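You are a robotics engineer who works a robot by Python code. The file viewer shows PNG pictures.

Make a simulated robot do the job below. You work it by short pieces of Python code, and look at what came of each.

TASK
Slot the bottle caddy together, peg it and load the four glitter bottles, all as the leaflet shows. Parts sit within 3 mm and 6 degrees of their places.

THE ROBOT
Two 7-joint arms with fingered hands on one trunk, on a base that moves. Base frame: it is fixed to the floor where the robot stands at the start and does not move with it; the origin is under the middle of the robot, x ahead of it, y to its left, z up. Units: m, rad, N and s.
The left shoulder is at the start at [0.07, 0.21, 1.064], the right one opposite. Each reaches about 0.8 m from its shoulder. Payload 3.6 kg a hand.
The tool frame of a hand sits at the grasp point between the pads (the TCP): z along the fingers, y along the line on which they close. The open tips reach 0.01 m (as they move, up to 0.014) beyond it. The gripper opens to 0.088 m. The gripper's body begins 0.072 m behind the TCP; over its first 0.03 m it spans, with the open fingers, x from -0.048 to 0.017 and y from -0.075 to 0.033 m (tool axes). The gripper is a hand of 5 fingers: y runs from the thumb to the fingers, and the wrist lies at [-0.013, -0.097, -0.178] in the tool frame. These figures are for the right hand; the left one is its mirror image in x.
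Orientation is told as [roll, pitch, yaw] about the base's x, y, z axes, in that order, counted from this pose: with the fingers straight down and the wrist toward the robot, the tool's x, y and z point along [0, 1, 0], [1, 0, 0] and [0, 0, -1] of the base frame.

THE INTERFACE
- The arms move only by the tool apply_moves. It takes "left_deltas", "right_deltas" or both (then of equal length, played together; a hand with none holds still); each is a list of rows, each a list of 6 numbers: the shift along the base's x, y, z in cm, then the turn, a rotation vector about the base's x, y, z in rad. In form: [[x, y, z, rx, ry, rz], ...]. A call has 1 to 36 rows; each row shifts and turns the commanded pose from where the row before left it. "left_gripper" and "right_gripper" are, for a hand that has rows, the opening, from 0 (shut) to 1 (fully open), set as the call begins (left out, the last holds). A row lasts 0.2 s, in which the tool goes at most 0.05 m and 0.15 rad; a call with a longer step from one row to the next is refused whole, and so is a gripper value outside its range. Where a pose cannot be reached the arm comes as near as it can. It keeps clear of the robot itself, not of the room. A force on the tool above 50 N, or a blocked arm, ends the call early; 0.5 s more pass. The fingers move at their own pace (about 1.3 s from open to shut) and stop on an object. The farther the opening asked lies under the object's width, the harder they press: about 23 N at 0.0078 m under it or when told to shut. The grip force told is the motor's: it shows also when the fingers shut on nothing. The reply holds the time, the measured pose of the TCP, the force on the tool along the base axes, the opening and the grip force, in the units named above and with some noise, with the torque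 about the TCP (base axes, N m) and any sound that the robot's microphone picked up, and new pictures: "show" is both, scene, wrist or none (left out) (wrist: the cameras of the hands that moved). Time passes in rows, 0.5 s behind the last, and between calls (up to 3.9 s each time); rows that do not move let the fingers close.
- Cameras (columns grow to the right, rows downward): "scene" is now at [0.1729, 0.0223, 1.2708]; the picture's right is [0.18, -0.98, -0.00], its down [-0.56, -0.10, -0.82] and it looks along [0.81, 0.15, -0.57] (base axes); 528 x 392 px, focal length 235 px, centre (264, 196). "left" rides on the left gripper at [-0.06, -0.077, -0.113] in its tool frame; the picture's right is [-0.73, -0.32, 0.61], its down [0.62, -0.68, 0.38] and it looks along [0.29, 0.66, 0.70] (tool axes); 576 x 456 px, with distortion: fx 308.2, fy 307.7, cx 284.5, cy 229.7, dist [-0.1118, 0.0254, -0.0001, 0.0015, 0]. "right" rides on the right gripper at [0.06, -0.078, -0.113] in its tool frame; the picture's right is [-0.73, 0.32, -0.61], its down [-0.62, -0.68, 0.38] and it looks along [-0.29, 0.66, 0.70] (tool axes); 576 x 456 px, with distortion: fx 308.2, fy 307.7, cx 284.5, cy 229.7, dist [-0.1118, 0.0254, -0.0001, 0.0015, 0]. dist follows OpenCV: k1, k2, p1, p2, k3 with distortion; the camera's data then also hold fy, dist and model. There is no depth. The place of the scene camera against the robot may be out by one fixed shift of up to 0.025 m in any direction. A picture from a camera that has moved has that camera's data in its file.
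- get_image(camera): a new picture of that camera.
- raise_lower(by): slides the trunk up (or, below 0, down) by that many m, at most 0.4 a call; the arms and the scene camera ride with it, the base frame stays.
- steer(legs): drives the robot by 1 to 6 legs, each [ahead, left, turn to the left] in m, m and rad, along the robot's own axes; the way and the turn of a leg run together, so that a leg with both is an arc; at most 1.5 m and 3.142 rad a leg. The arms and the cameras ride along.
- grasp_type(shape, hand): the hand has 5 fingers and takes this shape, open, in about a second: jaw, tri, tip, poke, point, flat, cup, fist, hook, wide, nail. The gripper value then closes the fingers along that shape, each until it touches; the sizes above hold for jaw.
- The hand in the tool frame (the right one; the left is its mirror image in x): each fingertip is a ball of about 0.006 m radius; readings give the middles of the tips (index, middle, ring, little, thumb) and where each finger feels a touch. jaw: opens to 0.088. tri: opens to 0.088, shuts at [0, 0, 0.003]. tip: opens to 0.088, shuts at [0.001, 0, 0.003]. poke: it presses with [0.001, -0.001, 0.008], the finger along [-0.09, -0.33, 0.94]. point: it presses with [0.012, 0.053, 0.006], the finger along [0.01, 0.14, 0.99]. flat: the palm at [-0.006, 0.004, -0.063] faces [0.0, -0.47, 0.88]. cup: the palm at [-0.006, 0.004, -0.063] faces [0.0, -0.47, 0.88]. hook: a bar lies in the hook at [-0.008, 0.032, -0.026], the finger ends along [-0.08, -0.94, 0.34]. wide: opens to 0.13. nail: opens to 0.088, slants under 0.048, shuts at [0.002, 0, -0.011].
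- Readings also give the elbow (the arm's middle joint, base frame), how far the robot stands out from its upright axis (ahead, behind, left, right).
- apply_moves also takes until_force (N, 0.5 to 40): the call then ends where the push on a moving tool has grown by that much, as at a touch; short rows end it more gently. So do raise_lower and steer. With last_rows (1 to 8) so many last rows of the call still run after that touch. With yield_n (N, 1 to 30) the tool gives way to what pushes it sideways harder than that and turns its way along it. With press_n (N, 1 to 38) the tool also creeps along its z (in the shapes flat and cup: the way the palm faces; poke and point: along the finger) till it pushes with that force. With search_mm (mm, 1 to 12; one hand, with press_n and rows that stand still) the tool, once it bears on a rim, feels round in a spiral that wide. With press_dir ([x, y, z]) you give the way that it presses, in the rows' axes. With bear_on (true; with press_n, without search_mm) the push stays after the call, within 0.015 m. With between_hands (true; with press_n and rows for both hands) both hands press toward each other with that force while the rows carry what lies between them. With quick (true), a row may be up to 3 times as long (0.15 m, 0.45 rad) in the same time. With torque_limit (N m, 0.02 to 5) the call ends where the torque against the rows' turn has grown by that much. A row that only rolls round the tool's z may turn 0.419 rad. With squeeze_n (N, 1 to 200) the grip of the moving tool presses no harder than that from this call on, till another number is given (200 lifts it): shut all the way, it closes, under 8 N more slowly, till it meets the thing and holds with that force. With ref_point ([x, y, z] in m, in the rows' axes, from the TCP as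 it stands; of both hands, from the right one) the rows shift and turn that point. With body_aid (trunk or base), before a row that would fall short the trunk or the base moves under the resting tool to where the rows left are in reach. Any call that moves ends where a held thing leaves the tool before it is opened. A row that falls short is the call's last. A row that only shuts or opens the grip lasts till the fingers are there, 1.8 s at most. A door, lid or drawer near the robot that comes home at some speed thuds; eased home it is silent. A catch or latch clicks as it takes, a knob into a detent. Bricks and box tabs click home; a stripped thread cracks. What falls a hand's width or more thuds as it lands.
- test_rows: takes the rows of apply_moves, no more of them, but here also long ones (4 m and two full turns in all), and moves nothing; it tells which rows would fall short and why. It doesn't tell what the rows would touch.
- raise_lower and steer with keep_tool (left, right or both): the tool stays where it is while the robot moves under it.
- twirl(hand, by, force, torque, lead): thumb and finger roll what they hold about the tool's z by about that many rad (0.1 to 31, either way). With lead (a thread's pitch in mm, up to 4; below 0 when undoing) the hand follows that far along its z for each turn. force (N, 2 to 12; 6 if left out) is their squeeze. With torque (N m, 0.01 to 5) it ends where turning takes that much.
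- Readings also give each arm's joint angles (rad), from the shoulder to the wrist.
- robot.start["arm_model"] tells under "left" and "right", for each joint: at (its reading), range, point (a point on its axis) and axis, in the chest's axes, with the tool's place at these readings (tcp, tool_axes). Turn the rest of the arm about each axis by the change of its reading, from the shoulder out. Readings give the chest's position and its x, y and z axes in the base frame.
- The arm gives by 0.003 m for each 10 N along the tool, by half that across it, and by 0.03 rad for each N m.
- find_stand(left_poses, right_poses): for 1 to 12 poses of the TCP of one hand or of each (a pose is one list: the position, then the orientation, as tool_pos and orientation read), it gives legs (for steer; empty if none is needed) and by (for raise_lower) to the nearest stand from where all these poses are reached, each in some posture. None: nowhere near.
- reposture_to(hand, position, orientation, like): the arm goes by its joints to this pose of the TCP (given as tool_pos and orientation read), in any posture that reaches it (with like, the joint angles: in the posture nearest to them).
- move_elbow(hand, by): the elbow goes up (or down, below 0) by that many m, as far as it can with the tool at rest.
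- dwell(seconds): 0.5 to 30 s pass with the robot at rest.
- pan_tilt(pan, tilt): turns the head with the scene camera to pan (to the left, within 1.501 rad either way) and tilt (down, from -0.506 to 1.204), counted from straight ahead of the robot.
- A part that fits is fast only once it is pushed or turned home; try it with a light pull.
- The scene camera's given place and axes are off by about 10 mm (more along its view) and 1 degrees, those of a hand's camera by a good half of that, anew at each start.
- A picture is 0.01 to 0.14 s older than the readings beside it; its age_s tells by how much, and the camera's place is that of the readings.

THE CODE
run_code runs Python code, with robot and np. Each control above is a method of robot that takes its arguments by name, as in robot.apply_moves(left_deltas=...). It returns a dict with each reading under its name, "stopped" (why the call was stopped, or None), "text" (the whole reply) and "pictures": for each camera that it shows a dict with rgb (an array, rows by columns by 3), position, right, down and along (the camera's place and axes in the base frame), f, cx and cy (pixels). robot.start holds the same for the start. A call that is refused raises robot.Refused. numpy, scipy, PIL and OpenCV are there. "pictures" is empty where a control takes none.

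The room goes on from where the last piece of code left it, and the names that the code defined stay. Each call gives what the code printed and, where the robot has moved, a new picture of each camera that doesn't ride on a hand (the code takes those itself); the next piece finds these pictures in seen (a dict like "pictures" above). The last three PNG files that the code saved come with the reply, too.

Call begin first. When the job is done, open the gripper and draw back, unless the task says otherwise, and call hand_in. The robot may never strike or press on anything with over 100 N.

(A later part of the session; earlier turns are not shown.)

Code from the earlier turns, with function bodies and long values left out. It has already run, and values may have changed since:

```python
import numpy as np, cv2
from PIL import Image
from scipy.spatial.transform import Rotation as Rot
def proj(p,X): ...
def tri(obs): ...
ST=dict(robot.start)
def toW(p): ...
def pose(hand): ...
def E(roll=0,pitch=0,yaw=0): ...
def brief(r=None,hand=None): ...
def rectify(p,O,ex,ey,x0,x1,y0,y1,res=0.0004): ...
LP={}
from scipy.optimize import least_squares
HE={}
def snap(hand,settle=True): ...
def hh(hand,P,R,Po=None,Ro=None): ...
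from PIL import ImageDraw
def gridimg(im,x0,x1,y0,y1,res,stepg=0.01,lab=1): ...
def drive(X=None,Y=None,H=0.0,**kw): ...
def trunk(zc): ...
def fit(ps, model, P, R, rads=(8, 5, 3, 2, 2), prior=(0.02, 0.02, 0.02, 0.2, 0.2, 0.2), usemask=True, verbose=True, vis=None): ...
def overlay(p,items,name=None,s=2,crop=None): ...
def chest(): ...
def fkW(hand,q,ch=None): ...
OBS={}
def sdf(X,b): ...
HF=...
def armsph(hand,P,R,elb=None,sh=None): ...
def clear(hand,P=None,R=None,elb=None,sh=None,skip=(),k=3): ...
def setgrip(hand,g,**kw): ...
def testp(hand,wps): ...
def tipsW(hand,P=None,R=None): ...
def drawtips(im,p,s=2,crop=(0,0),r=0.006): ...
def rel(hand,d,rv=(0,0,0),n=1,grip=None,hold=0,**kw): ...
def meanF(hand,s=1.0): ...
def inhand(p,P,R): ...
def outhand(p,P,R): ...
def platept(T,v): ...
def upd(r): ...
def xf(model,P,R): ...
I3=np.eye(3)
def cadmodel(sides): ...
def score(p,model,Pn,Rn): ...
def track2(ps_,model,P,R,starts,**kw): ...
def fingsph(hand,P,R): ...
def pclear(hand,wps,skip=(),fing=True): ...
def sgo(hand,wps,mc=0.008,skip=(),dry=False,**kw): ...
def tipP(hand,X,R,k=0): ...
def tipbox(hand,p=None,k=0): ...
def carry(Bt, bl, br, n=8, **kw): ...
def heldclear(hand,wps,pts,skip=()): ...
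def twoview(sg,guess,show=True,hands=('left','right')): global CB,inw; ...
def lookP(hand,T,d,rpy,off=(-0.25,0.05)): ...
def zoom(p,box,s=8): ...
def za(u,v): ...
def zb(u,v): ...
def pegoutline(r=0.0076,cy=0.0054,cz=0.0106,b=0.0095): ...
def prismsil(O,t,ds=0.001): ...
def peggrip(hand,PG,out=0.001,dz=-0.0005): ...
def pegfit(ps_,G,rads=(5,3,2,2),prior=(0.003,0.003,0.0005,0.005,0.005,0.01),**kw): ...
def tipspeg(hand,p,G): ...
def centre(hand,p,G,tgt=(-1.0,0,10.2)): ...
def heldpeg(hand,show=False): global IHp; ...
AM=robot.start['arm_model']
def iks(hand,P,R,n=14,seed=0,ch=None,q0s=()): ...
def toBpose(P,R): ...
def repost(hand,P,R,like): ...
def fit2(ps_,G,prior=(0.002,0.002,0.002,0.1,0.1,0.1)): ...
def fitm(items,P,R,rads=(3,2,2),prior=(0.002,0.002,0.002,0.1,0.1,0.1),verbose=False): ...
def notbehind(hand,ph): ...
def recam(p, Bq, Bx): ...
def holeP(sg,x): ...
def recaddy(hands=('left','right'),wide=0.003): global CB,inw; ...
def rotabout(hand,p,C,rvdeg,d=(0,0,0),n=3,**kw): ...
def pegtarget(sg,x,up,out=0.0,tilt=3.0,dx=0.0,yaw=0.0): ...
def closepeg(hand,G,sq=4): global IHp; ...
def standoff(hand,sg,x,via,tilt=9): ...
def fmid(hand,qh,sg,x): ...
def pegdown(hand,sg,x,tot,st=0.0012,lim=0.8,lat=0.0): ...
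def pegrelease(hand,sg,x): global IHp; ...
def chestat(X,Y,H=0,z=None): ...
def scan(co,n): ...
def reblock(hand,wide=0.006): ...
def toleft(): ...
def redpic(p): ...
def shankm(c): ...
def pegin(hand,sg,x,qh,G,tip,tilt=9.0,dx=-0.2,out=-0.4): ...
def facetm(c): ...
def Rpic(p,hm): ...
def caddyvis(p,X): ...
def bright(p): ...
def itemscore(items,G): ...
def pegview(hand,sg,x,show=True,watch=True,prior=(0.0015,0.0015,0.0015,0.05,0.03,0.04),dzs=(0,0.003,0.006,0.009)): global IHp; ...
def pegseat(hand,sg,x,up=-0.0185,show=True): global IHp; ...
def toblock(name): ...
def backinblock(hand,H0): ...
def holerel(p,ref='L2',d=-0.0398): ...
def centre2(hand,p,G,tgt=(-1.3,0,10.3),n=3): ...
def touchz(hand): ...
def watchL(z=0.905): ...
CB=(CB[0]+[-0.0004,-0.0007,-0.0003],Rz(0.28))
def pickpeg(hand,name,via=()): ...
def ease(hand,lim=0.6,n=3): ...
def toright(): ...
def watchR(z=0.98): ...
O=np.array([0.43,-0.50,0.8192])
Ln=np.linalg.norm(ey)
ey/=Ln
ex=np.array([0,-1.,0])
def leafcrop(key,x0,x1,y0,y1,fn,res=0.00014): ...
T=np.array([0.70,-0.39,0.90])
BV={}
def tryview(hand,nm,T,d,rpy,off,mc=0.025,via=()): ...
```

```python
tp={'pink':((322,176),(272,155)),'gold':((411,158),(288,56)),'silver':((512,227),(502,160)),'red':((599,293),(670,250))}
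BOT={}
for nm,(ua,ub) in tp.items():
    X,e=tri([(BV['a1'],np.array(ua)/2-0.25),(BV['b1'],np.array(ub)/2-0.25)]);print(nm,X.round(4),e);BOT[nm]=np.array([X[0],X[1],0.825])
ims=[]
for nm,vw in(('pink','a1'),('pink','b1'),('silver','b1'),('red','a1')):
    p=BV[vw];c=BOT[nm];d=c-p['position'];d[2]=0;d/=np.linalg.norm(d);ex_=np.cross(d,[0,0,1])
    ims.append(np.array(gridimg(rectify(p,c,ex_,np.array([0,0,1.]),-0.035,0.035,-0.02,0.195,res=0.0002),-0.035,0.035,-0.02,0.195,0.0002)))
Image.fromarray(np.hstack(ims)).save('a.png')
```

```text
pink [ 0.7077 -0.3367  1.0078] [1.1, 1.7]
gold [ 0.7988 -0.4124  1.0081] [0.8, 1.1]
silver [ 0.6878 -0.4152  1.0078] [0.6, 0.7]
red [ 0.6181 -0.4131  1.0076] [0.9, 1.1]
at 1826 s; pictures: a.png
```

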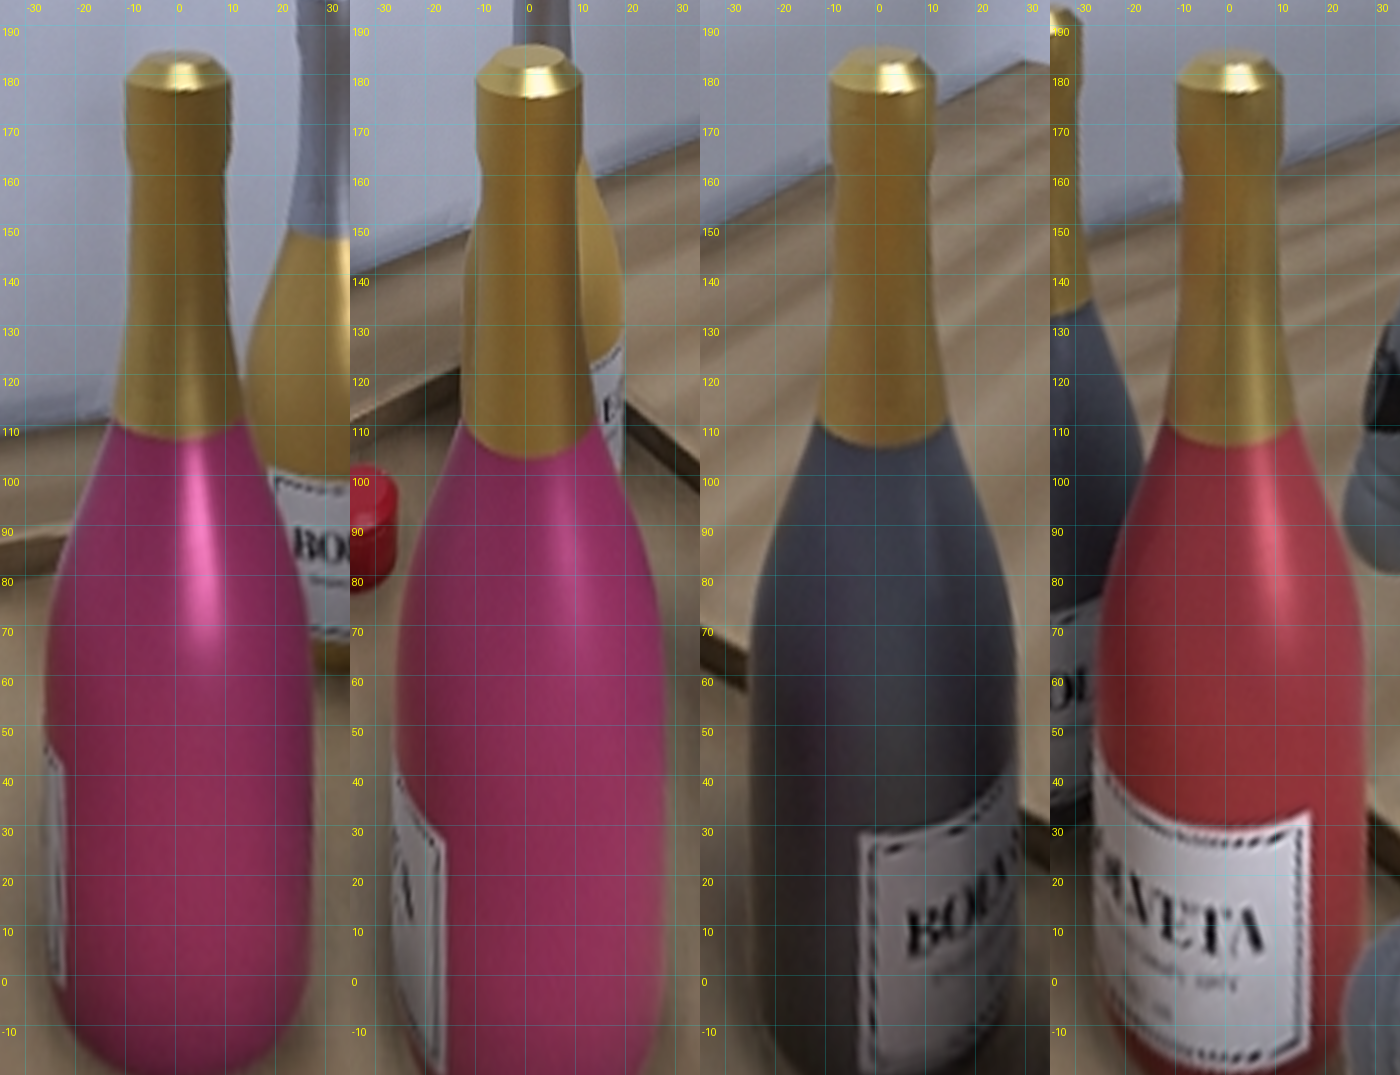

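```python
BPROF=np.array([[0,24.0],[3,26.5],[30,26.6],[60,26.6],[70,25.6],[80,23.5],[90,20.3],[100,16.7],[110,13.3],[120,11.8],[130,10.6],[140,10.0],[150,9.5],[160,9.2],[165,10.6],[179.5,10.6],[183.5,6.8]])/1000
def revsil(prof,ds=0.002,rings=(),zr=(-1,1)):
    Zs=[];Rs=[];Ss=[]
    for (z0,r0),(z1,r1) in zip(prof[:-1],prof[1:]):
        n=max(1,int(round(np.hypot(z1-z0,r1-r0)/ds)))
        for t in (np.arange(n)+0.5)/n:
            z=z0+(z1-z0)*t
            if zr[0]<=z<=zr[1]:Zs.append(z);Rs.append(r0+(r1-r0)*t);Ss.append((r1-r0)/(z1-z0))
    Zs,Rs,Ss=map(np.array,(Zs,Rs,Ss))
    def m(c):
        d=np.hypot(c[0],c[1]);ph=np.arctan2(c[1],c[0]);ca=(Rs+Ss*(c[2]-Zs))/d;k=np.abs(ca)<0.95;M=[];T=[]
        for s in(1,-1):
            a=ph+s*np.arccos(ca[k]);M.append(np.c_[Rs[k]*np.cos(a),Rs[k]*np.sin(a),Zs[k]]);t=np.c_[Ss[k]*np.cos(a),Ss[k]*np.sin(a),np.ones(k.sum())];T.append(t/np.linalg.norm(t,axis=1)[:,None])
        for z,r,a0,a1 in rings:
            a=ph+np.radians(np.linspace(a0,a1,max(3,int(np.radians(a1-a0)*r/ds))));M.append(np.c_[r*np.cos(a),r*np.sin(a),np.full(len(a),z)]);T.append(np.c_[-np.sin(a),np.cos(a),0*a])
        return np.vstack(M),np.vstack(T)
    return m
botm=revsil(BPROF,rings=((0.1105,0.0133,-70,70),(0.1835,0.0068,110,250),(0.0005,0.0245,-60,60)))
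for nm in BOT:
    P,R=fit([BV['a1'],BV['b1']],botm,BOT[nm],I3,rads=(4,3,2,2),prior=(0.005,0.005,0.0007,0.002,0.002,0.001));BOT[nm]=P
overlay(BV['a1'],[(botm,BOT[n_],I3) for n_ in BOT],'a.png',3,crop=(90,60,340,350));overlay(BV['b1'],[(botm,BOT[n_],I3) for n_ in BOT],'b.png',3,crop=(80,10,370,330))
def unwrap(p,P,R=I3,a0=0,a1=360,z0=0,z1=0.06,res=0.25):
    A=np.radians(np.arange(a0,a1,res));Zs=np.arange(z1,z0,-0.0266*np.radians(res)*2)
    N=np.stack([np.cos(A),np.sin(A),0*A],1)@R.T;X=P+0.0266*N[None]+Zs[:,None,None]*R[:,2]
    u=proj(p,X.reshape(-1,3)).reshape(len(Zs),len(A),2).astype(np.float32);im=cv2.remap(p['rgb'].astype(np.uint8),u[...,0],u[...,1],cv2.INTER_CUBIC)
    im[((p['position']-X)*N[None]).sum(2)<0.01]=0;I=Image.fromarray(im);d=ImageDraw.Draw(I,'RGBA')
    for a in range(int(a0),int(a1),10):d.line([((a-a0)/res,0),((a-a0)/res,I.height)],fill=(0,255,255,70));d.text(((a-a0)/res+2,2),str(a),fill=(255,255,0,255))
    return np.array(I)
Image.fromarray(np.vstack([unwrap(BV[v_],BOT[n_],a0=20,a1=260,z0=0.005,z1=0.055,res=0.2)[::2] for n_ in BOT for v_ in('a1','b1')])).save('c.png');print(list(BOT))
```

```text
fit [ 707.3 -337.4  825.5] rpy [-0.05 -0.06  0.  ] n 396 inl 327 med 0.31
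fit [ 800.7 -414.4  825.6] rpy [-0.03 -0.01  0.  ] n 330 inl 259 med 0.29
fit [ 686.7 -416.4  825.7] rpy [-0.15 -0.01  0.  ] n 253 inl 226 med 0.25
fit [ 617.2 -413.4  825.8] rpy [-0.04 -0.05  0.  ] n 300 inl 254 med 0.31
['pink', 'gold', 'silver', 'red']
at 1826 s; pictures: a.png, b.png, c.png
```

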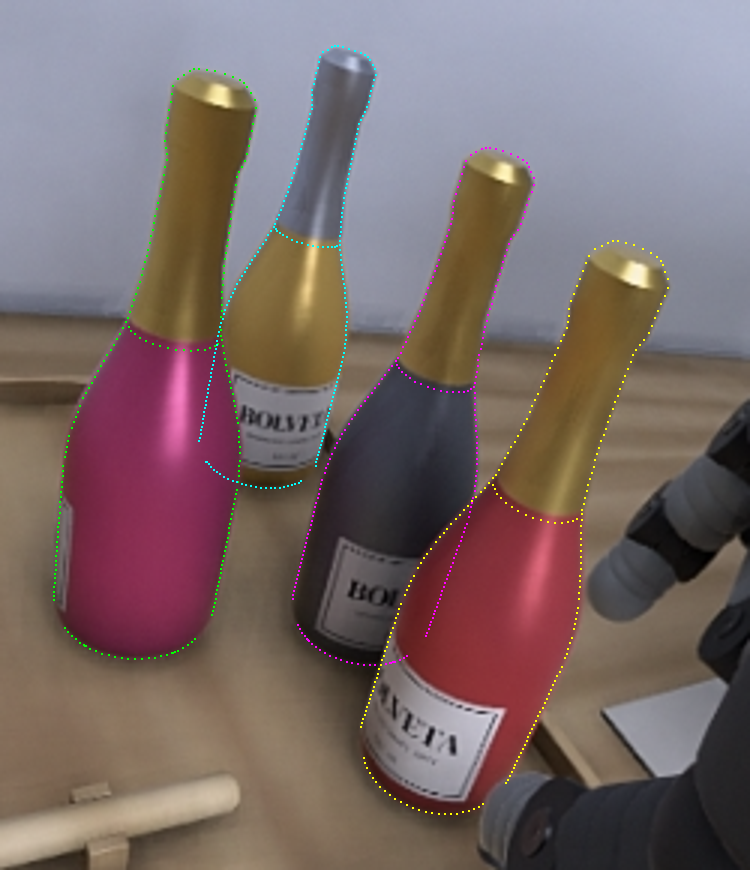

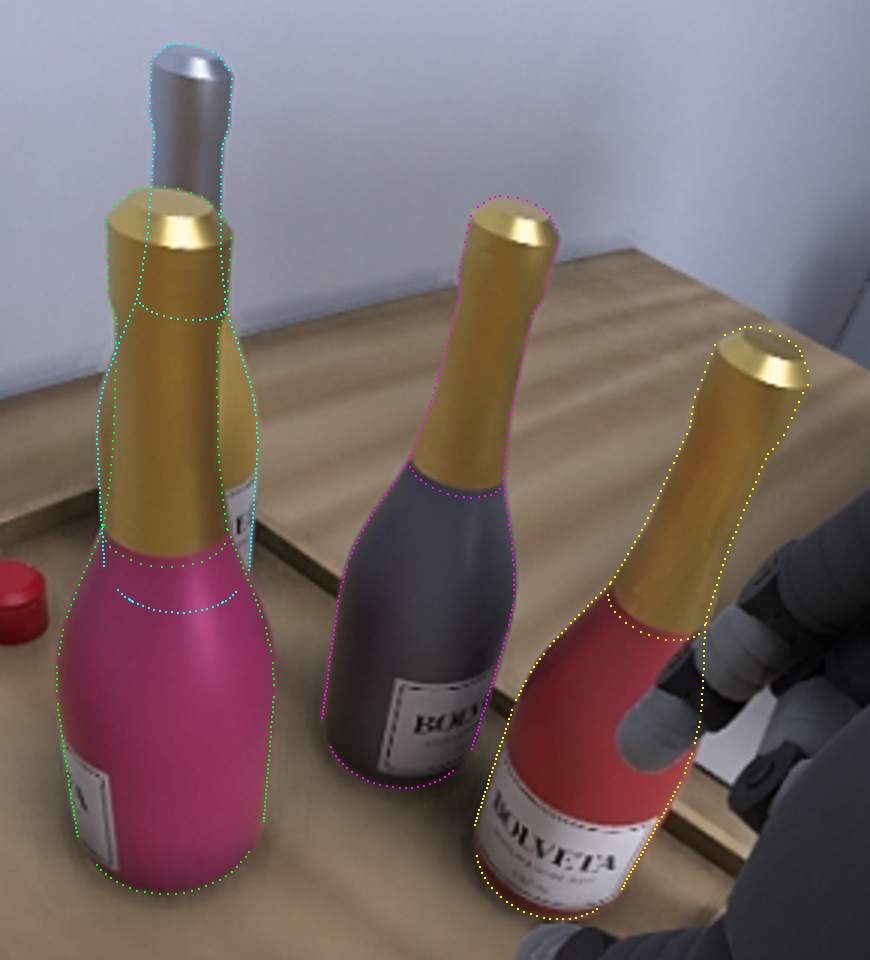

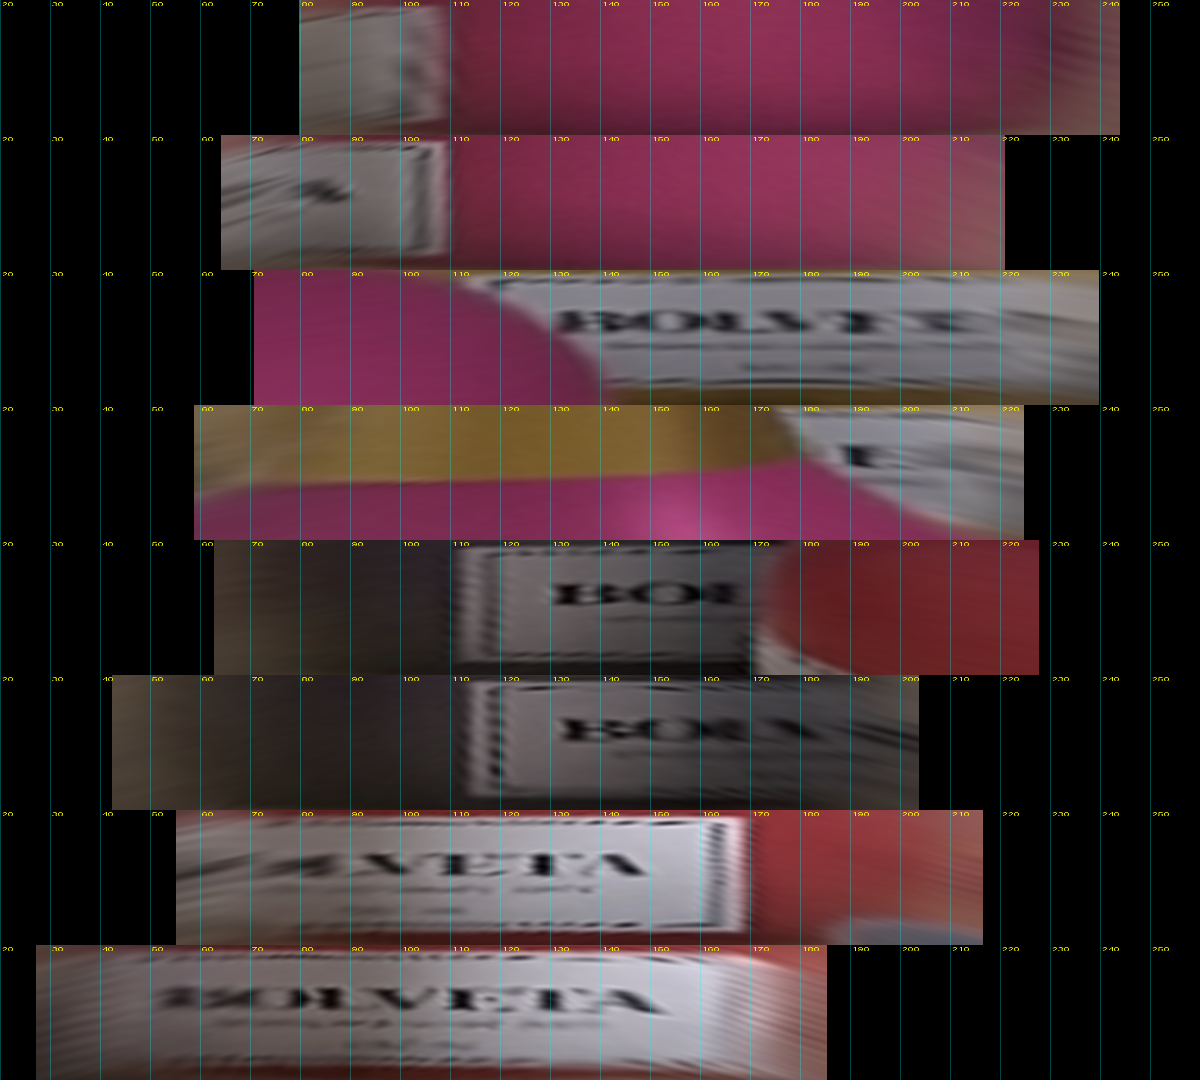

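```python
LAB={'silver':180.,'gold':180.,'red':101.,'pink':41.}
BPROF[:,0][BPROF[:,0]>0.1]+=0.0;botm=revsil(BPROF,rings=((0.1118,0.0132,-70,70),(0.1832,0.0068,110,250),(0.0005,0.0245,-60,60)))
def setbot(nm,P):
    BOT[nm]=np.array(P);OBS[nm]=(P+[0,0,0.045],np.array([0.025,0.025,0.045]),I3);OBS[nm+'n']=(P+[0,0,0.137],np.array([0.011,0.011,0.047]),I3)
for nm in BOT:setbot(nm,BOT[nm])
sgo('right',[(np.array([0.53,-0.30,1.06]),E(15,0,-50))],mc=0.02)
upd(robot.grasp_type(shape='tri',hand='right'));setgrip('right',0.45);print(np.array(ST['right_fingertips'])*1000,ST['right_finger_gap'])
HOLE={'gold':(0.036,0.04),'silver':(0.036,-0.04),'pink':(-0.036,0.04),'red':(-0.036,-0.04)}
def sclear(hand,P,R,skip=(),obs=None,tipsof='right'):
    S,names=armsph(hand,P,R);T=np.array(ST[tipsof+'_fingertips']).copy()
    if tipsof!=hand:T[:,0]*=-1
    o=[]
    for i,t in enumerate(T):
        b=np.array([t[0],0.022,-0.055]) if i<4 else np.array([0.005*(1 if hand=='right' else -1),-0.03,-0.06])
        o+=[np.r_[t,0.008],np.r_[t+(b-t)*0.35,0.011],np.r_[t+(b-t)*0.7,0.013]]
    o=np.array(o);S=np.vstack([S,np.c_[P+o[:,:3]@R.T,o[:,3]]]);names=names+['f%d'%(i//3) for i in range(15)];res=[]
    for k_,b in (obs or OBS).items():
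        if k_ in skip:continue
        d=sdf(S[:,:3],b)-S[:,3];i=d.argmin();res.append((int(round(d[i]*1000)),k_,names[i]))
    return sorted(res)[0]
print(HF)
for nm in HOLE:
    P=platept(CB,[*HOLE[nm],0.160])
    print(nm,[(y,sclear('right',P,E(0,0,y))) for y in(-90,-60,-45,-30,-15,0,15,30,45,60,90)])
for nm in HOLE:
    print('pick',nm,[(y,sclear('right',BOT[nm]+[0,0,0.16],E(0,0,y),skip=(nm,nm+'n'))) for y in(-120,-90,-60,-30,0,30,60)])
```

```text
right clear [(0.0622, 'redn', 'f0'), (0.0726, 'red', 'f0'), (0.105, 'pinkn', 'f0')] 
[[  7.3  25.3   3. ]
 [ -7.   25.5   2.6]
 [-20.9  -5.7 -45.9]
 [-31.1  -7.5 -52. ]
 [ -0.5 -25.2   3.2]] 0.0386
[[-0.014  0.    -0.055  0.036]
 [-0.014 -0.025 -0.085  0.036]
 [-0.014 -0.055 -0.12   0.042]
 [-0.013 -0.097 -0.178  0.05 ]
 [ 0.06  -0.08  -0.12   0.028]
 [ 0.03  -0.09  -0.145  0.025]]
gold [(-90, (-11, 'cs1_3', 'palm2')), (-60, (-2, 'cs1_3', 'palm2')), (-45, (4, 'cs1_3', 'palm2')), (-30, (11, 'cs1_3', 'palm2')), (-15, (18, 'cs1_3', 'palm2')), (0, (22, 'cs1_3', 'palm')), (15, (19, 'cs1_2', 'f0')), (30, (14, 'cs1_2', 'f0')), (45, (11, 'cs1_2', 'f0')), (60, (8, 'cs1_2', 'f0')), (90, (8, 'cs1_3', 'f0'))]
silver [(-90, (8, 'cs-1_3', 'f1')), (-60, (1, 'cs-1_3', 'palm')), (-45, (-2, 'cs-1_3', 'palm')), (-30, (-4, 'cs-1_3', 'palm')), (-15, (-5, 'cs-1_3', 'palm')), (0, (-6, 'cs-1_3', 'palm')), (15, (-6, 'cs-1_3', 'palm2')), (30, (-10, 'cs-1_3', 'palm2')), (45, (-12, 'cs-1_3', 'palm2')), (60, (-13, 'cs-1_3', 'palm2')), (90, (-6, 'cs-1_3', 'palm2'))]
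pink [(-90, (-6, 'cs1_3', 'palm2')), (-60, (7, 'cs1_3', 'palm2')), (-45, (11, 'cs1_2', 'f4')), (-30, (17, 'cs1_2', 'f4')), (-15, (22, 'cs1_3', 'palm')), (0, (22, 'cs1_3', 'palm')), (15, (18, 'cs1_3', 'f0')), (30, (13, 'cs1_3', 'f0')), (45, (10, 'cs1_3', 'f0')), (60, (7, 'cs1_3', 'f0')), (90, (8, 'cs1_3', 'f1'))]
red [(-90, (8, 'cs-1_3', 'f0')), (-60, (4, 'cs-1_3', 'palm')), (-45, (1, 'cs-1_3', 'palm')), (-30, (-2, 'cs-1_3', 'palm')), (-15, (-5, 'cs-1_3', 'palm')), (0, (-6, 'cs-1_3', 'palm')), (15, (-6, 'cs-1_3', 'palm')), (30, (-5, 'cs-1_3', 'palm2')), (45, (-10, 'cs-1_3', 'palm2')), (60, (-13, 'cs-1_3', 'palm2')), (90, (-11, 'cs-1_3', 'palm2'))]
pick gold [(-120, (34, 'wall', 'cam')), (-90, (58, 'silvern', 'palm')), (-60, (60, 'silvern', 'palm')), (-30, (60, 'silvern', 'palm2')), (0, (63, 'silvern', 'palm2')), (30, (65, 'silvern', 'f4')), (60, (72, 'silvern', 'cam'))]
pick silver [(-120, (20, 'redn', 'palm')), (-90, (18, 'redn', 'palm')), (-60, (20, 'redn', 'palm')), (-30, (24, 'redn', 'palm')), (0, (21, 'redn', 'f4')), (30, (23, 'redn', 'f4')), (60, (24, 'leaflet', 'cam'))]
pick pink [(-120, (33, 'silvern', 'f0')), (-90, (33, 'silvern', 'f1')), (-60, (32, 'silvern', 'palm')), (-30, (28, 'silvern', 'palm')), (0, (27, 'silvern', 'palm')), (30, (30, 'silvern', 'palm')), (60, (34, 'silvern', 'f4'))]
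pick red [(-120, (34, 'silvern', 'f4')), (-90, (41, 'silvern', 'f0')), (-60, (29, 'silvern', 'f0')), (-30, (23, 'silvern', 'f0')), (0, (23, 'silvern', 'f1')), (30, (8, 'leaflet', 'body')), (60, (3, 'leaflet', 'body'))]
at 1831 s; pictures: scene
```

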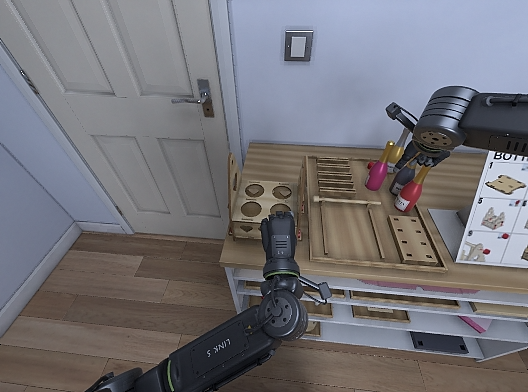

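```python
print(np.array(AM['left']['range'])[-7:].round(2).tolist()); print(chest()[0],fkW('left',ST['left_joint angles'])[2][1])
def ikq(hand,P,R,ch,q0):
    rg=np.array(AM[hand]['range'])[-7:];mid=rg.mean(1);hw=(rg[:,1]-rg[:,0])/2;q0=np.clip(q0,rg[:,0]+1e-3,rg[:,1]-1e-3)
    def f(q):
        p,r,_,_=fkW(hand,q,ch);return np.r_[(p-P)*100,Rot.from_matrix(r@R.T).as_rotvec()*20,0.3*((q-mid)/hw)**3,0.03*(q-q0)]
    s=least_squares(f,q0,bounds=(rg[:,0],rg[:,1]),max_nfev=60);m=np.minimum(s.x-rg[:,0],rg[:,1]-s.x)
    return s.x,round(float(np.linalg.norm(s.fun[:6])),2),round(float(m.min()),2),int(m.argmin())+1
qL=np.array([0.8,0.9,-1.3,1.7,0.0,-1.0,1.4])
for z in(1.3,1.39):
  for X,Y in((-0.05,-0.42),(-0.10,-0.42)):
    ch=chestat(X,Y,0,z);print('stand',X,Y,z)
    for nm,P,y in(('pick',BOT['silver']+[0,0,0.16],0),('up',BOT['silver']+[0,0,0.2],0),('front',np.array([0.385,-0.025,1.10]),0),('over',np.array([0.551,-0.025,1.10]),0),('in',np.array([0.551,-0.025,1.002]),0),('red',BOT['red']+[0,0,0.16],-70)):
        q,e,m,j=ikq('left',P,E(0,0,y),ch,qL);print('  ',nm,q.round(2),e,m,j)
```

```text
[[-1.15, 2.97], [-0.4, 2.57], [-2.57, 2.57], [0.03, 2.51], [-2.86, 2.86], [-1.41, 1.41], [-3.0, 3.0]]
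[-0.0829 -0.0412  1.2268] [-0.0156  0.1693  1.2271]
stand -0.05 -0.42 1.3
   pick [ 1.29 -0.23 -1.24  0.2   0.77 -0.77  0.61] 1.34 0.17 4
   up [ 1.36 -0.23 -1.24  0.21  0.83 -0.85  0.57] 0.72 0.17 2
   front [ 0.31  1.79 -0.52  2.16  1.21 -0.74  0.73] 0.0 0.35 4
   over [ 1.45  1.15 -1.47  1.5   1.27 -0.95  0.43] 0.0 0.46 6
   in [ 1.09  1.08 -1.27  1.42  1.12 -0.81  0.44] 0.0 0.61 6
   red [ 1.28 -0.06 -1.14  0.27  1.64 -1.05 -1.11] 0.12 0.24 4
stand -0.1 -0.42 1.3
   pick [ 1.28 -0.21 -1.15  0.2   0.68 -0.66  0.6 ] 5.14 0.16 4
   up [ 1.34 -0.22 -1.01  0.2   0.6  -0.74  0.55] 4.47 0.16 4
   front [ 1.08  1.51 -1.14  1.99  1.18 -0.97  0.59] 0.0 0.44 6
   over [ 1.46  0.98 -1.47  1.22  1.33 -0.94  0.3 ] 0.0 0.48 6
   in [ 1.16  0.91 -1.26  1.13  1.19 -0.81  0.27] 0.0 0.6 6
   red [ 1.31 -0.08 -1.29  0.2   1.82 -0.93 -1.17] 3.63 0.16 4
stand -0.05 -0.42 1.39
   pick [ 1.13 -0.21 -1.17  0.2   0.56 -0.59  0.7 ] 3.62 0.16 4
   up [ 1.22 -0.22 -1.37  0.2   0.82 -0.66  0.68] 2.46 0.16 4
   front [ 0.48  1.61 -0.89  2.09  0.89 -0.68  0.83] 0.0 0.43 4
   over [ 1.12  1.09 -1.29  1.43  1.13 -0.82  0.44] 0.0 0.59 6
   in [ 0.84  0.95 -1.11  1.24  1.01 -0.68  0.36] 0.0 0.74 6
   red [ 1.16 -0.09 -1.29  0.2   1.83 -0.85 -1.26] 2.1 0.17 4
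stand -0.1 -0.42 1.39
   pick [ 1.17 -0.18 -1.46  0.2   0.79 -0.49  0.76] 7.5 0.16 4
   up [ 1.22 -0.19 -1.33  0.2   0.76 -0.57  0.68] 6.31 0.16 4
   front [ 0.77  1.44 -1.07  1.92  0.97 -0.78  0.69] 0.0 0.59 4
   over [ 1.18  0.92 -1.28  1.14  1.2  -0.82  0.27] 0.0 0.59 6
   in [ 0.93  0.75 -1.05  0.9   1.11 -0.69  0.11] 0.0 0.72 6
   red [ 1.17 -0.09 -1.32  0.19  1.86 -0.75 -1.27] 5.65 0.16 4
at 1831 s; pictures: none, as the robot has not moved
```

```python
sgo('right',[(np.array([0.46,-0.30,1.10]),E(10,0,-20)),(np.array([0.42,-0.29,1.10]),E(0,-10,0))],mc=0.02)
w=[(np.array([0.37,0.10,1.05]),E(0,-45,5)),(np.array([0.385,0.17,1.10]),E(0,-10,0))]
sgo('left',w,mc=0.02);print(ST['left_joint angles'],ST['right_joint angles'])
trunk(1.29)
upd(robot.grasp_type(shape='tri',hand='left'));setgrip('left',0.45);brief();print(np.array(ST['left_fingertips'])*1000)
```

```text
right clear [(0.1105, 'redn', 'f1'), (0.1529, 'pinkn', 'f0'), (0.1597, 'leaflet', 'palm')] 
left clear [(0.063, 'cs-1_1', 'f4'), (0.0729, 'cs-1_2', 'f4'), (0.0815, 'cs-1_0', 'f4')] left hand would fall short: row 3, 4, 5, 6, 7 (row 3: joint 4 at its end (1 is at the shoulder); short by 0.005 m and 0.017 rad; another posture of the arm reaches the last pose; with body_aid the robot looks for a place from which the rows are in reach)
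Traceback (most recent call last):
  File "code290", line 3, in <module>
    sgo('left',w,mc=0.02);print(ST['left_joint angles'],ST['right_joint angles'])
    ~~~^^^^^^^^^^^^^^^^^^
  File "code125", line 26, in sgo
    if not ok: raise Exception('path refused')
               ^^^^^^^^^^^^^^^^^^^^^^^^^^^^^^^
Exception: path refused
at 1834 s; pictures: scene
```

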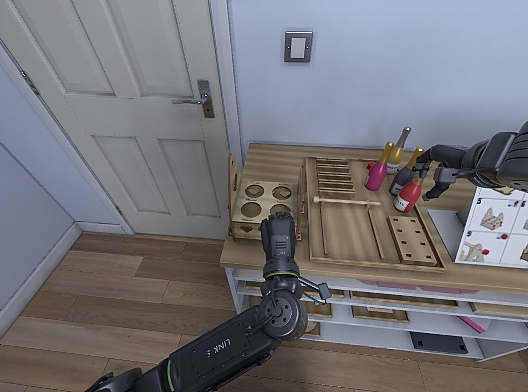

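```python
trunk(1.29)
for w in ([(np.array([0.40,0.0,1.12]),E(0,-30,5)),(np.array([0.43,0.15,1.15]),E(0,-5,0))],
          [(np.array([0.385,-0.03,1.06]),E(0,-15,5)),(np.array([0.41,0.0,1.13]),E(0,-5,0)),(np.array([0.43,0.15,1.15]),E(0,0,0))]):
    if sgo('left',w,mc=0.02,dry=True): sgo('left',w,mc=0.02);break
print(ST['left_joint angles'],ST['right_joint angles'])
upd(robot.grasp_type(shape='tri',hand='left'));setgrip('left',0.45);brief();print(np.array(ST['left_fingertips'])*1000)
```

```text
chest z 1.2867 None
left clear [(0.0842, 'cs-1_2', 'f4'), (0.0876, 'cs-1_3', 'f4'), (0.0954, 'cs1_3', 'f4')] left hand would fall short: row 3, 4, 5, 6 (row 3: the arm would meet the robot's body; short by 0.009 m and 0.07 rad; another posture of the arm reaches the last pose; with body_aid the robot looks for a place from which the rows are in reach)
left clear [(0.0785, 'cs-1_2', 'f4'), (0.082, 'cs-1_3', 'f4'), (0.0934, 'cs1_3', 'f4')] left hand would fall short: row 4, 5, 6, 7, 8, 9 (row 4: the arm would meet the robot's body; short by 0.004 m and 0.227 rad; another posture of the arm reaches the last pose; with body_aid the robot looks for a place from which the rows are in reach)
[0.161, 0.18, -0.988, 1.993, -1.316, -1.183, 1.243] [2.128, 1.194, -2.091, 2.238, 0.958, -1.07, 1.237]
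left p [ 0.3957 -0.0301  1.0575] rpy [ -0.  -60.    7.7] F [-0.6  0.4 -0.1] T [ 0.02 -0.02  0.01] gap 0.0401 gf 0.0
right p [ 0.4212 -0.2897  1.1612] rpy [  0.2 -10.   -0.3] F [0.2 0.5 0. ] T [ 0.03  0.   -0.01] gap 0.0387 gf 0.1
[[ -7.   26.4   4.5]
 [  7.7  26.2   3.2]
 [ 21.3  -6.4 -46.6]
 [ 30.9  -6.7 -51.9]
 [ -0.4 -26.5   2.9]]
at 1837 s; pictures: scene
```

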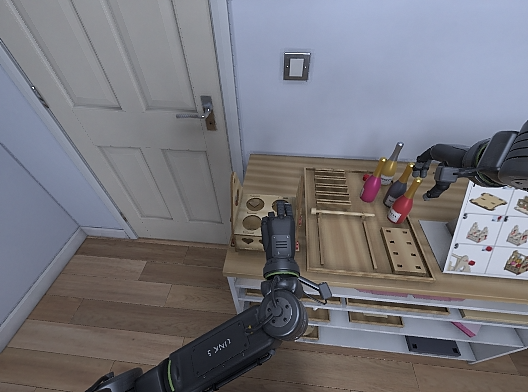

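```python
for w in ([(np.array([0.39,0.16,1.06]),E(0,-60,5)),(np.array([0.40,0.20,1.08]),E(-20,-30,0)),(np.array([0.44,0.20,1.13]),E(-25,0,0)),(np.array([0.44,0.18,1.15]),E(0,0,0))],
          [(np.array([0.39,0.19,1.06]),E(-10,-55,0)),(np.array([0.41,0.22,1.08]),E(-35,-20,0)),(np.array([0.45,0.20,1.13]),E(-30,0,0)),(np.array([0.45,0.18,1.15]),E(0,0,0))]):
    if sgo('left',w,mc=0.02,dry=True): sgo('left',w,mc=0.02);break
print(ST['left_joint angles'],ST['right_joint angles']);brief()
```

```text
left clear [(0.0643, 'cs1_2', 'f0'), (0.0656, 'cs1_3', 'f0'), (0.0694, 'cs1_1', 'f4')] 
left clear [(0.0643, 'cs1_2', 'f0'), (0.0656, 'cs1_3', 'f0'), (0.0694, 'cs1_1', 'f4')] 
[1.456, 1.037, -1.297, 2.054, 1.056, -1.4, 1.011] [2.135, 1.196, -2.094, 2.241, 0.96, -1.072, 1.237]
left p [0.4405 0.181  1.15  ] rpy [0.1 0.  0. ] F [-0.3  0.5 -0.1] T [0.02 0.02 0.01] gap 0.0396 gf 0.1
right p [ 0.4196 -0.289   1.1597] rpy [ 0.1 -9.9 -0.3] F [-0.   0.3  0.2] T [-0.01 -0.   -0.01] gap 0.0387 gf 0.1
at 1845 s; pictures: scene
```

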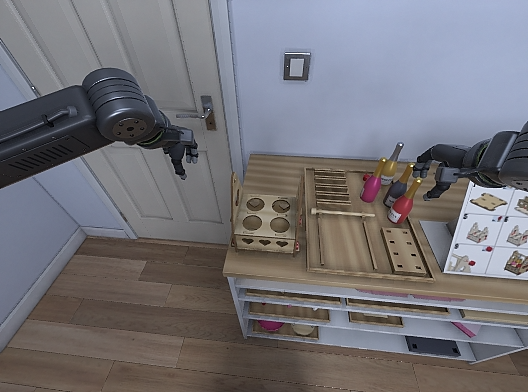

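```python
print(toW(ST['left_elbow']),toW(ST['right_elbow']))
drive(0.0,-0.58);print(clear('left'),clear('right'))
def botview(hand,nm,P0=None,R0=I3,prior=(0.005,0.005,0.0005,0.002,0.002,0.001),fn='a.png',rads=(6,3,2,2)):
    p=snap(hand);P,R=fit([p],botm,BOT[nm] if P0 is None else P0,R0,rads=rads,prior=prior)
    T=(tipsW(hand,p['tP'],p['tR'])[[0,1,4]]-P)@R*1000;Tt=T.copy();Tt[:,:2]=(T*[1,1,0])@R.T@p['tR'][:,:2]
    print('   tips in tool xy about the axis, height',Tt.round(1).tolist(),'gap',ST[hand+'_finger_gap'])
    if fn:drawtips(overlay(bright(p),[(botm,P,R)],s=2),p,s=2,crop=(0,0)).save(fn)
    return p,(P,R)
Pg=BOT['silver']+[0,0,0.160]
sgo('left',[(Pg+[-0.03,0,0.10],E(0,0,0)),(Pg+[0,0,0.05],E(0,0,0))],mc=0.01);print(ST['left_joint angles'],testp('left',[(Pg,E(0,0,0)),(Pg+[0,0,0.2],E(0,0,0))]))
p,B=botview('left','silver')
```

```text
[0.1623 0.4243 1.2742] [ 0.1048 -0.5272  1.3475]
base [ 0.0037 -0.5822  0.0018] None
[(0.165, 'leaflet', 'palm'), (0.181, 'redn', 'palm'), (0.215, 'silvern', 'palm')] [(0.116, 'leaflet', 'palm'), (0.228, 'leafstand', 'palm'), (0.359, 'table', 'palm')]
left clear [(0.0194, 'silvern', 'f0'), (0.032, 'redn', 'f4'), (0.0533, 'leaflet', 'cam')] 
[1.424, 0.541, -1.564, 1.25, 0.984, -0.995, 0.878] (4, 'every row is in reach')
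fit [ 688.1 -414.9  825.7] rpy [-0.04 -0.06  0.  ] n 142 inl 79 med 0.58
   tips in tool xy about the axis, height [[-8.3, 25.7, 204.4], [6.4, 25.5, 205.7], [-1.2, -27.8, 205.9]] gap 0.0396
at 1852 s; pictures: scene, a.png
```

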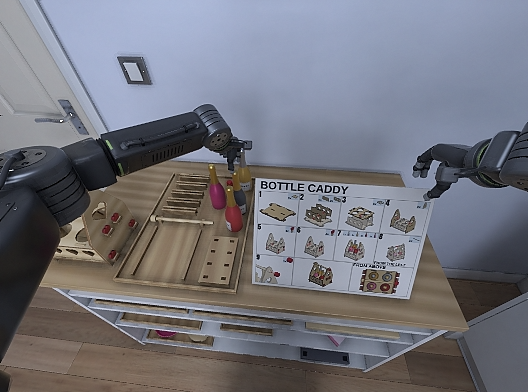

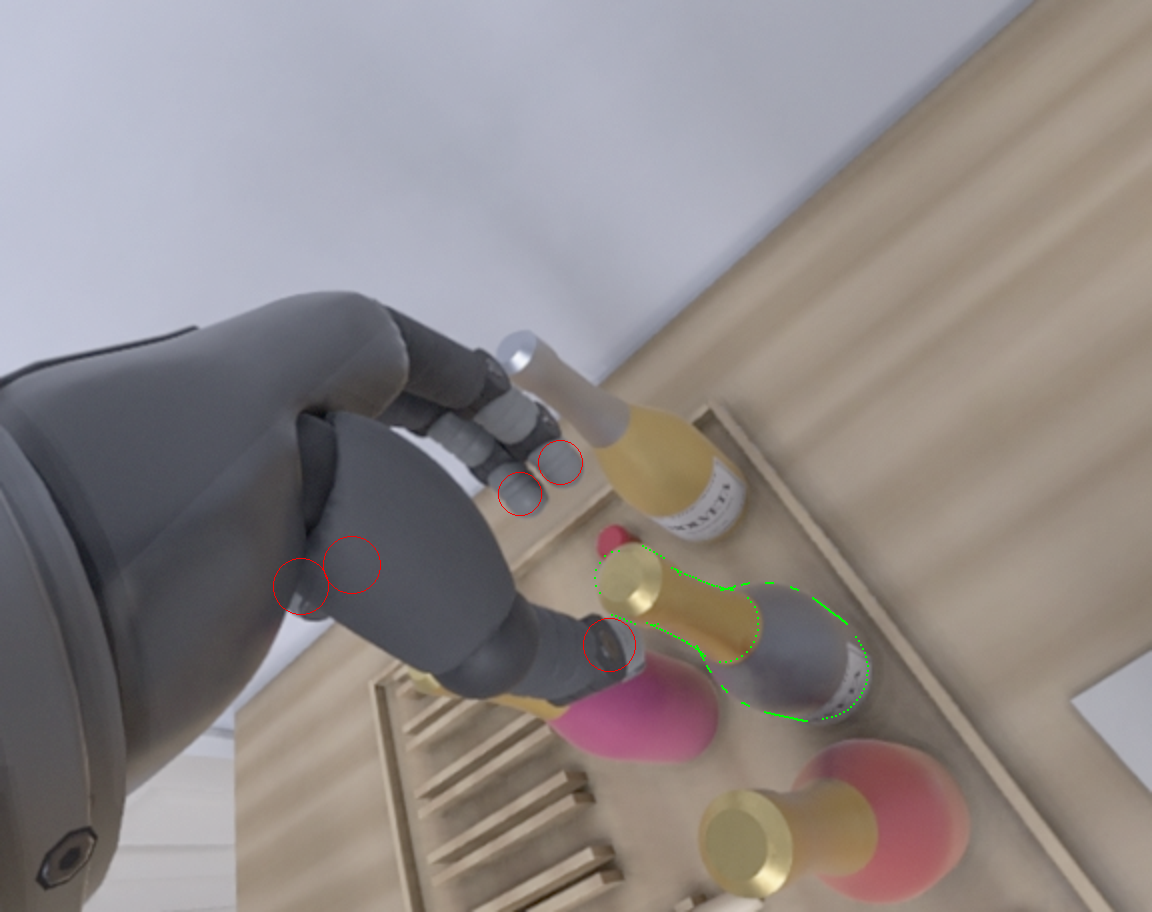

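```python
def tipsbot(hand,p,B):
    T=(tipsW(hand,p['tP'],p['tR'])[[0,1,4]]-B[0])@B[1];c=(T[0]+T[1])/4+T[2]/2;return c
def toneck(hand,nm,p,B,zt=0.1565):
    for i in range(3):
        c=tipsbot(hand,p,B);want=-0.0008*p['tR'][:,1]*[1,1,0]+[0,0,zt];d=want-c
        if i and np.abs(d).max()<0.0008:break
        if i==0: rel(hand,d*[1,1,0],n=2);r=rel(hand,d*[0,0,1],n=8,until_force=3)
        else: r=rel(hand,d*0.8,n=2,hold=1)
        if r['stopped']:raise Exception('touch')
        p,B=botview(hand,nm,B[0],rads=(4,3,2,2))
    BOT[nm]=B[0];return p,B
p,B=toneck('left','silver',p,B);print(clear('left',skip=('silver','silvern')))
```

```text
fit [ 685.9 -416.8  825.5] rpy [-0.05 -0.04  0.  ] n 89 inl 56 med 0.27
   tips in tool xy about the axis, height [[-6.1, 28.6, 155.5], [8.6, 28.4, 156.8], [1.0, -24.9, 157.0]] gap 0.0396
fit [ 685.6 -417.   825.5] rpy [-0.02 -0.02  0.  ] n 79 inl 47 med 0.32
   tips in tool xy about the axis, height [[-8.1, 26.9, 156.2], [6.6, 26.7, 157.5], [-1.0, -26.6, 157.6]] gap 0.0396
fit [ 686.8 -417.   825.4] rpy [-0.07 -0.05  0.  ] n 89 inl 61 med 0.32
   tips in tool xy about the axis, height [[-7.2, 25.5, 155.9], [7.5, 25.3, 157.2], [-0.1, -28.0, 157.3]] gap 0.0396
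[(0.013, 'leaflet', 'cam'), (0.028, 'pinkn', 'palm'), (0.03, 'redn', 'palm')]
at 1858 s; pictures: scene, a.png
```

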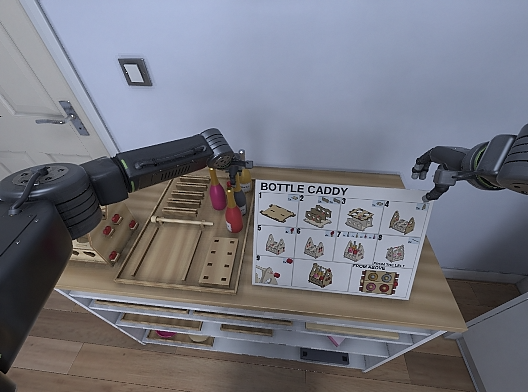

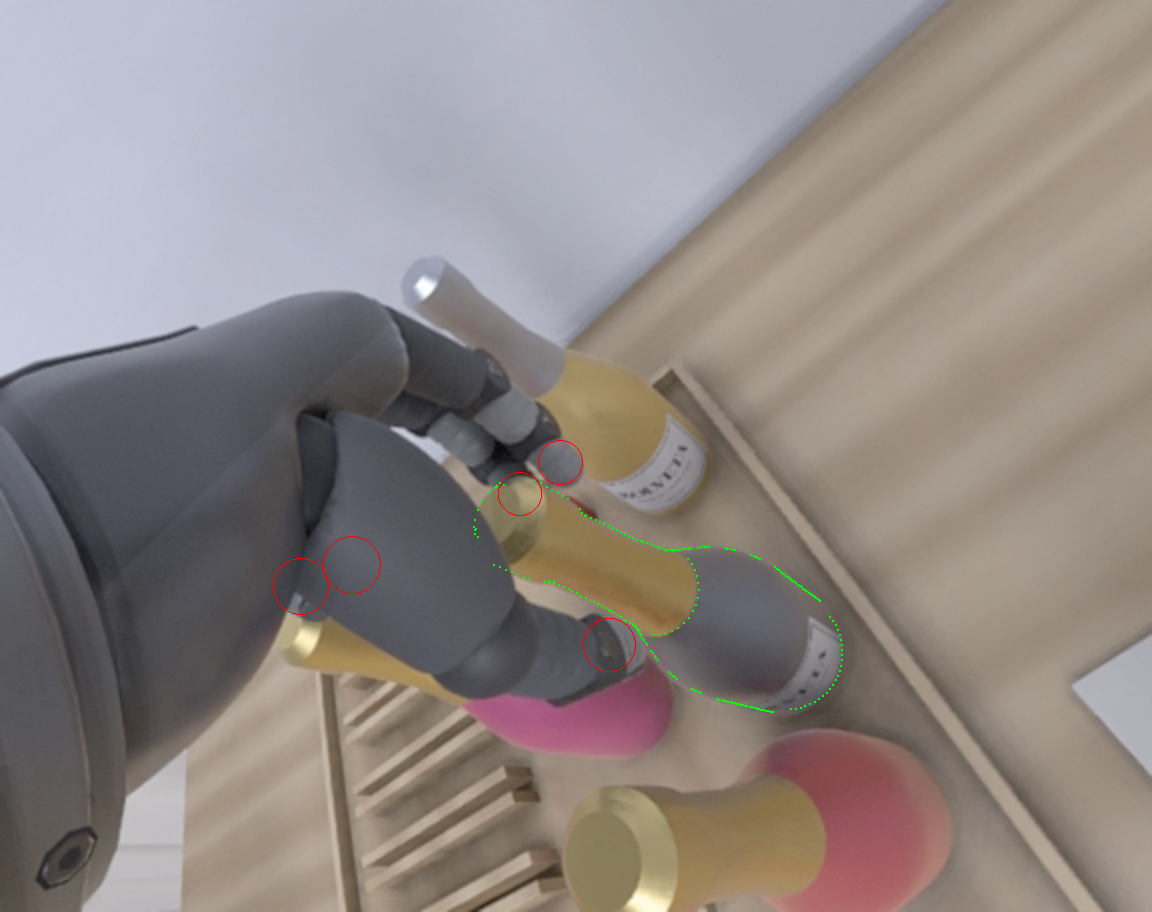

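```python
F0=meanF('left',1.0)
setgrip('left',0.0,squeeze_n=5);print(meanF('left',0.6).round(2),ST['left_finger_gap'],ST['left_touch'])
setgrip('left',0.0,squeeze_n=16);print(meanF('left',0.8).round(2),ST['left_finger_gap'],ST['left_gripper_force'],ST['left_touch'])
FREE=(0.002,0.002,0.002,0.03,0.03,0.001)
p,B=botview('left','silver',prior=FREE,fn=None,rads=(4,3,2,2))
r=rel('left',np.array([0,0,0.008]),n=4,hold=2);print((meanF('left',1.0)-F0).round(2),ST['left_finger_gap'],ST['left_touch'])
p,B=botview('left','silver',B[0]+[0,0,0.007],prior=FREE,rads=(4,3,2,2))
```

```text
[0.74 0.06 0.61] 0.0127 [[-0.0044, 0.0066, 0.0042], [0.0056, 0.0088, 0.0028], None, None, [0.0005, -0.0113, 0.0028]]
[0.46 0.06 0.03] 0.0115 15.9 [[-0.0061, 0.0073, 0.0039], [0.0058, 0.008, 0.0049], None, None, [-0.0013, -0.0105, 0.002]]
fit [ 686.8 -416.5  826.8] rpy [-0.34 -0.78  0.  ] n 104 inl 72 med 0.48
   tips in tool xy about the axis, height [[-7.7, 11.9, 154.6], [6.3, 12.4, 154.3], [-2.0, -13.8, 156.9]] gap 0.0114
[ 0.06  0.33 -3.47] 0.0113 [[-0.0067, 0.0062, 0.0029], [0.0058, 0.0074, 0.0032], None, None, [0.0014, -0.0112, 0.0026]]
fit [ 686.5 -414.3  833.6] rpy [-0.15 -0.58  0.  ] n 86 inl 52 med 0.58
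   tips in tool xy about the axis, height [[-9.0, 11.7, 155.4], [6.0, 12.6, 154.8], [-2.5, -13.6, 157.4]] gap 0.0101
at 1867 s; pictures: scene, a.png
```

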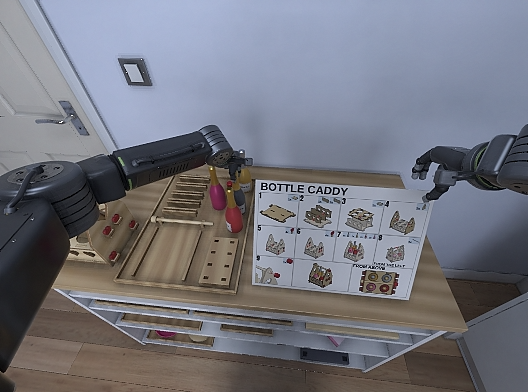

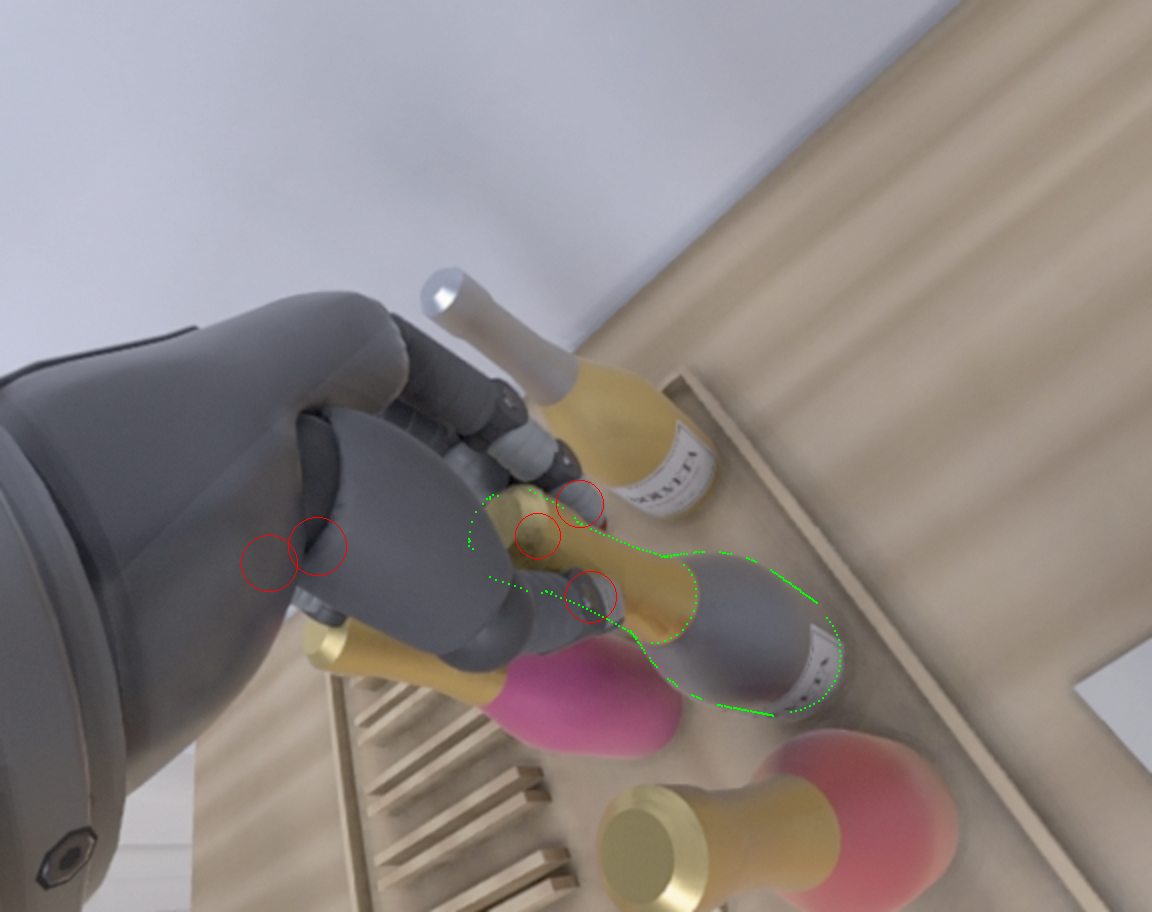

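```python
IH=inhand(p,*B)
def heldbot(hand,nm,fn=None):
    global IH
    p=snap(hand);B=outhand(p,*IH)
    # refit about the pinch point
    m=xf(botm,np.array([0,0,-0.157]),I3);P,R=fit([p],m,platept(B,[0,0,0.157]),B[1],rads=(5,3,2,2),prior=(0.001,0.001,0.001,0.04,0.04,0.001),verbose=False)
    B=(P-R[:,2]*0.157,R);IH=inhand(p,*B);c=tipsbot(hand,p,B)
    print('  bottle',(B[0]*1000).round(1),'lean(deg, bottom toward X,Y)',np.degrees(-R[:2,2]).round(2),'pinch',(c*1000).round(1),'gap',ST[hand+'_finger_gap'],'F',toW(ST[hand+'_mean force']).round(1),[int(q is not None) for q in ST[hand+'_touch']])
    if fn:drawtips(overlay(bright(p),[(botm,*B)],s=2),p,s=2,crop=(0,0)).save(fn)
    return p,B
for i in range(2):
    upd(robot.dwell(seconds=3));p,B=heldbot('left','silver')
del OBS['silver'],OBS['silvern']
PL,RL=pose('left');sgo('left',[(PL+[0,0,0.19],RL)],step=0.02);p,B=heldbot('left','silver','a.png');print(ST['left_joint angles'])
```

```text
bottle [ 684.3 -413.6  833.9] lean(deg, bottom toward X,Y) [-0.33  0.27] pinch [ -1.   -1.6 155.9] gap 0.0103 F [ 0.4  0.3 -3.7] [1, 1, 0, 0, 1]
  bottle [ 685.5 -419.5  834. ] lean(deg, bottom toward X,Y) [ 0.22 -1.9 ] pinch [ -1.   -1.6 155.9] gap 0.0094 F [ 0.4 -0.1 -3. ] [1, 1, 0, 0, 1]
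left clear [(0.0239, 'leaflet', 'cam'), (0.0287, 'redn', 'f4'), (0.0349, 'pinkn', 'palm')] 
  bottle [ 685.5 -416.8 1024.4] lean(deg, bottom toward X,Y) [ 0.01 -0.92] pinch [ -1.7  -1.8 155.4] gap 0.01 F [ 0.3 -0.5 -3.4] [1, 1, 0, 0, 1]
[1.656, 0.546, -1.473, 1.26, 1.164, -1.234, 0.754]
at 1877 s; pictures: scene, a.png
```

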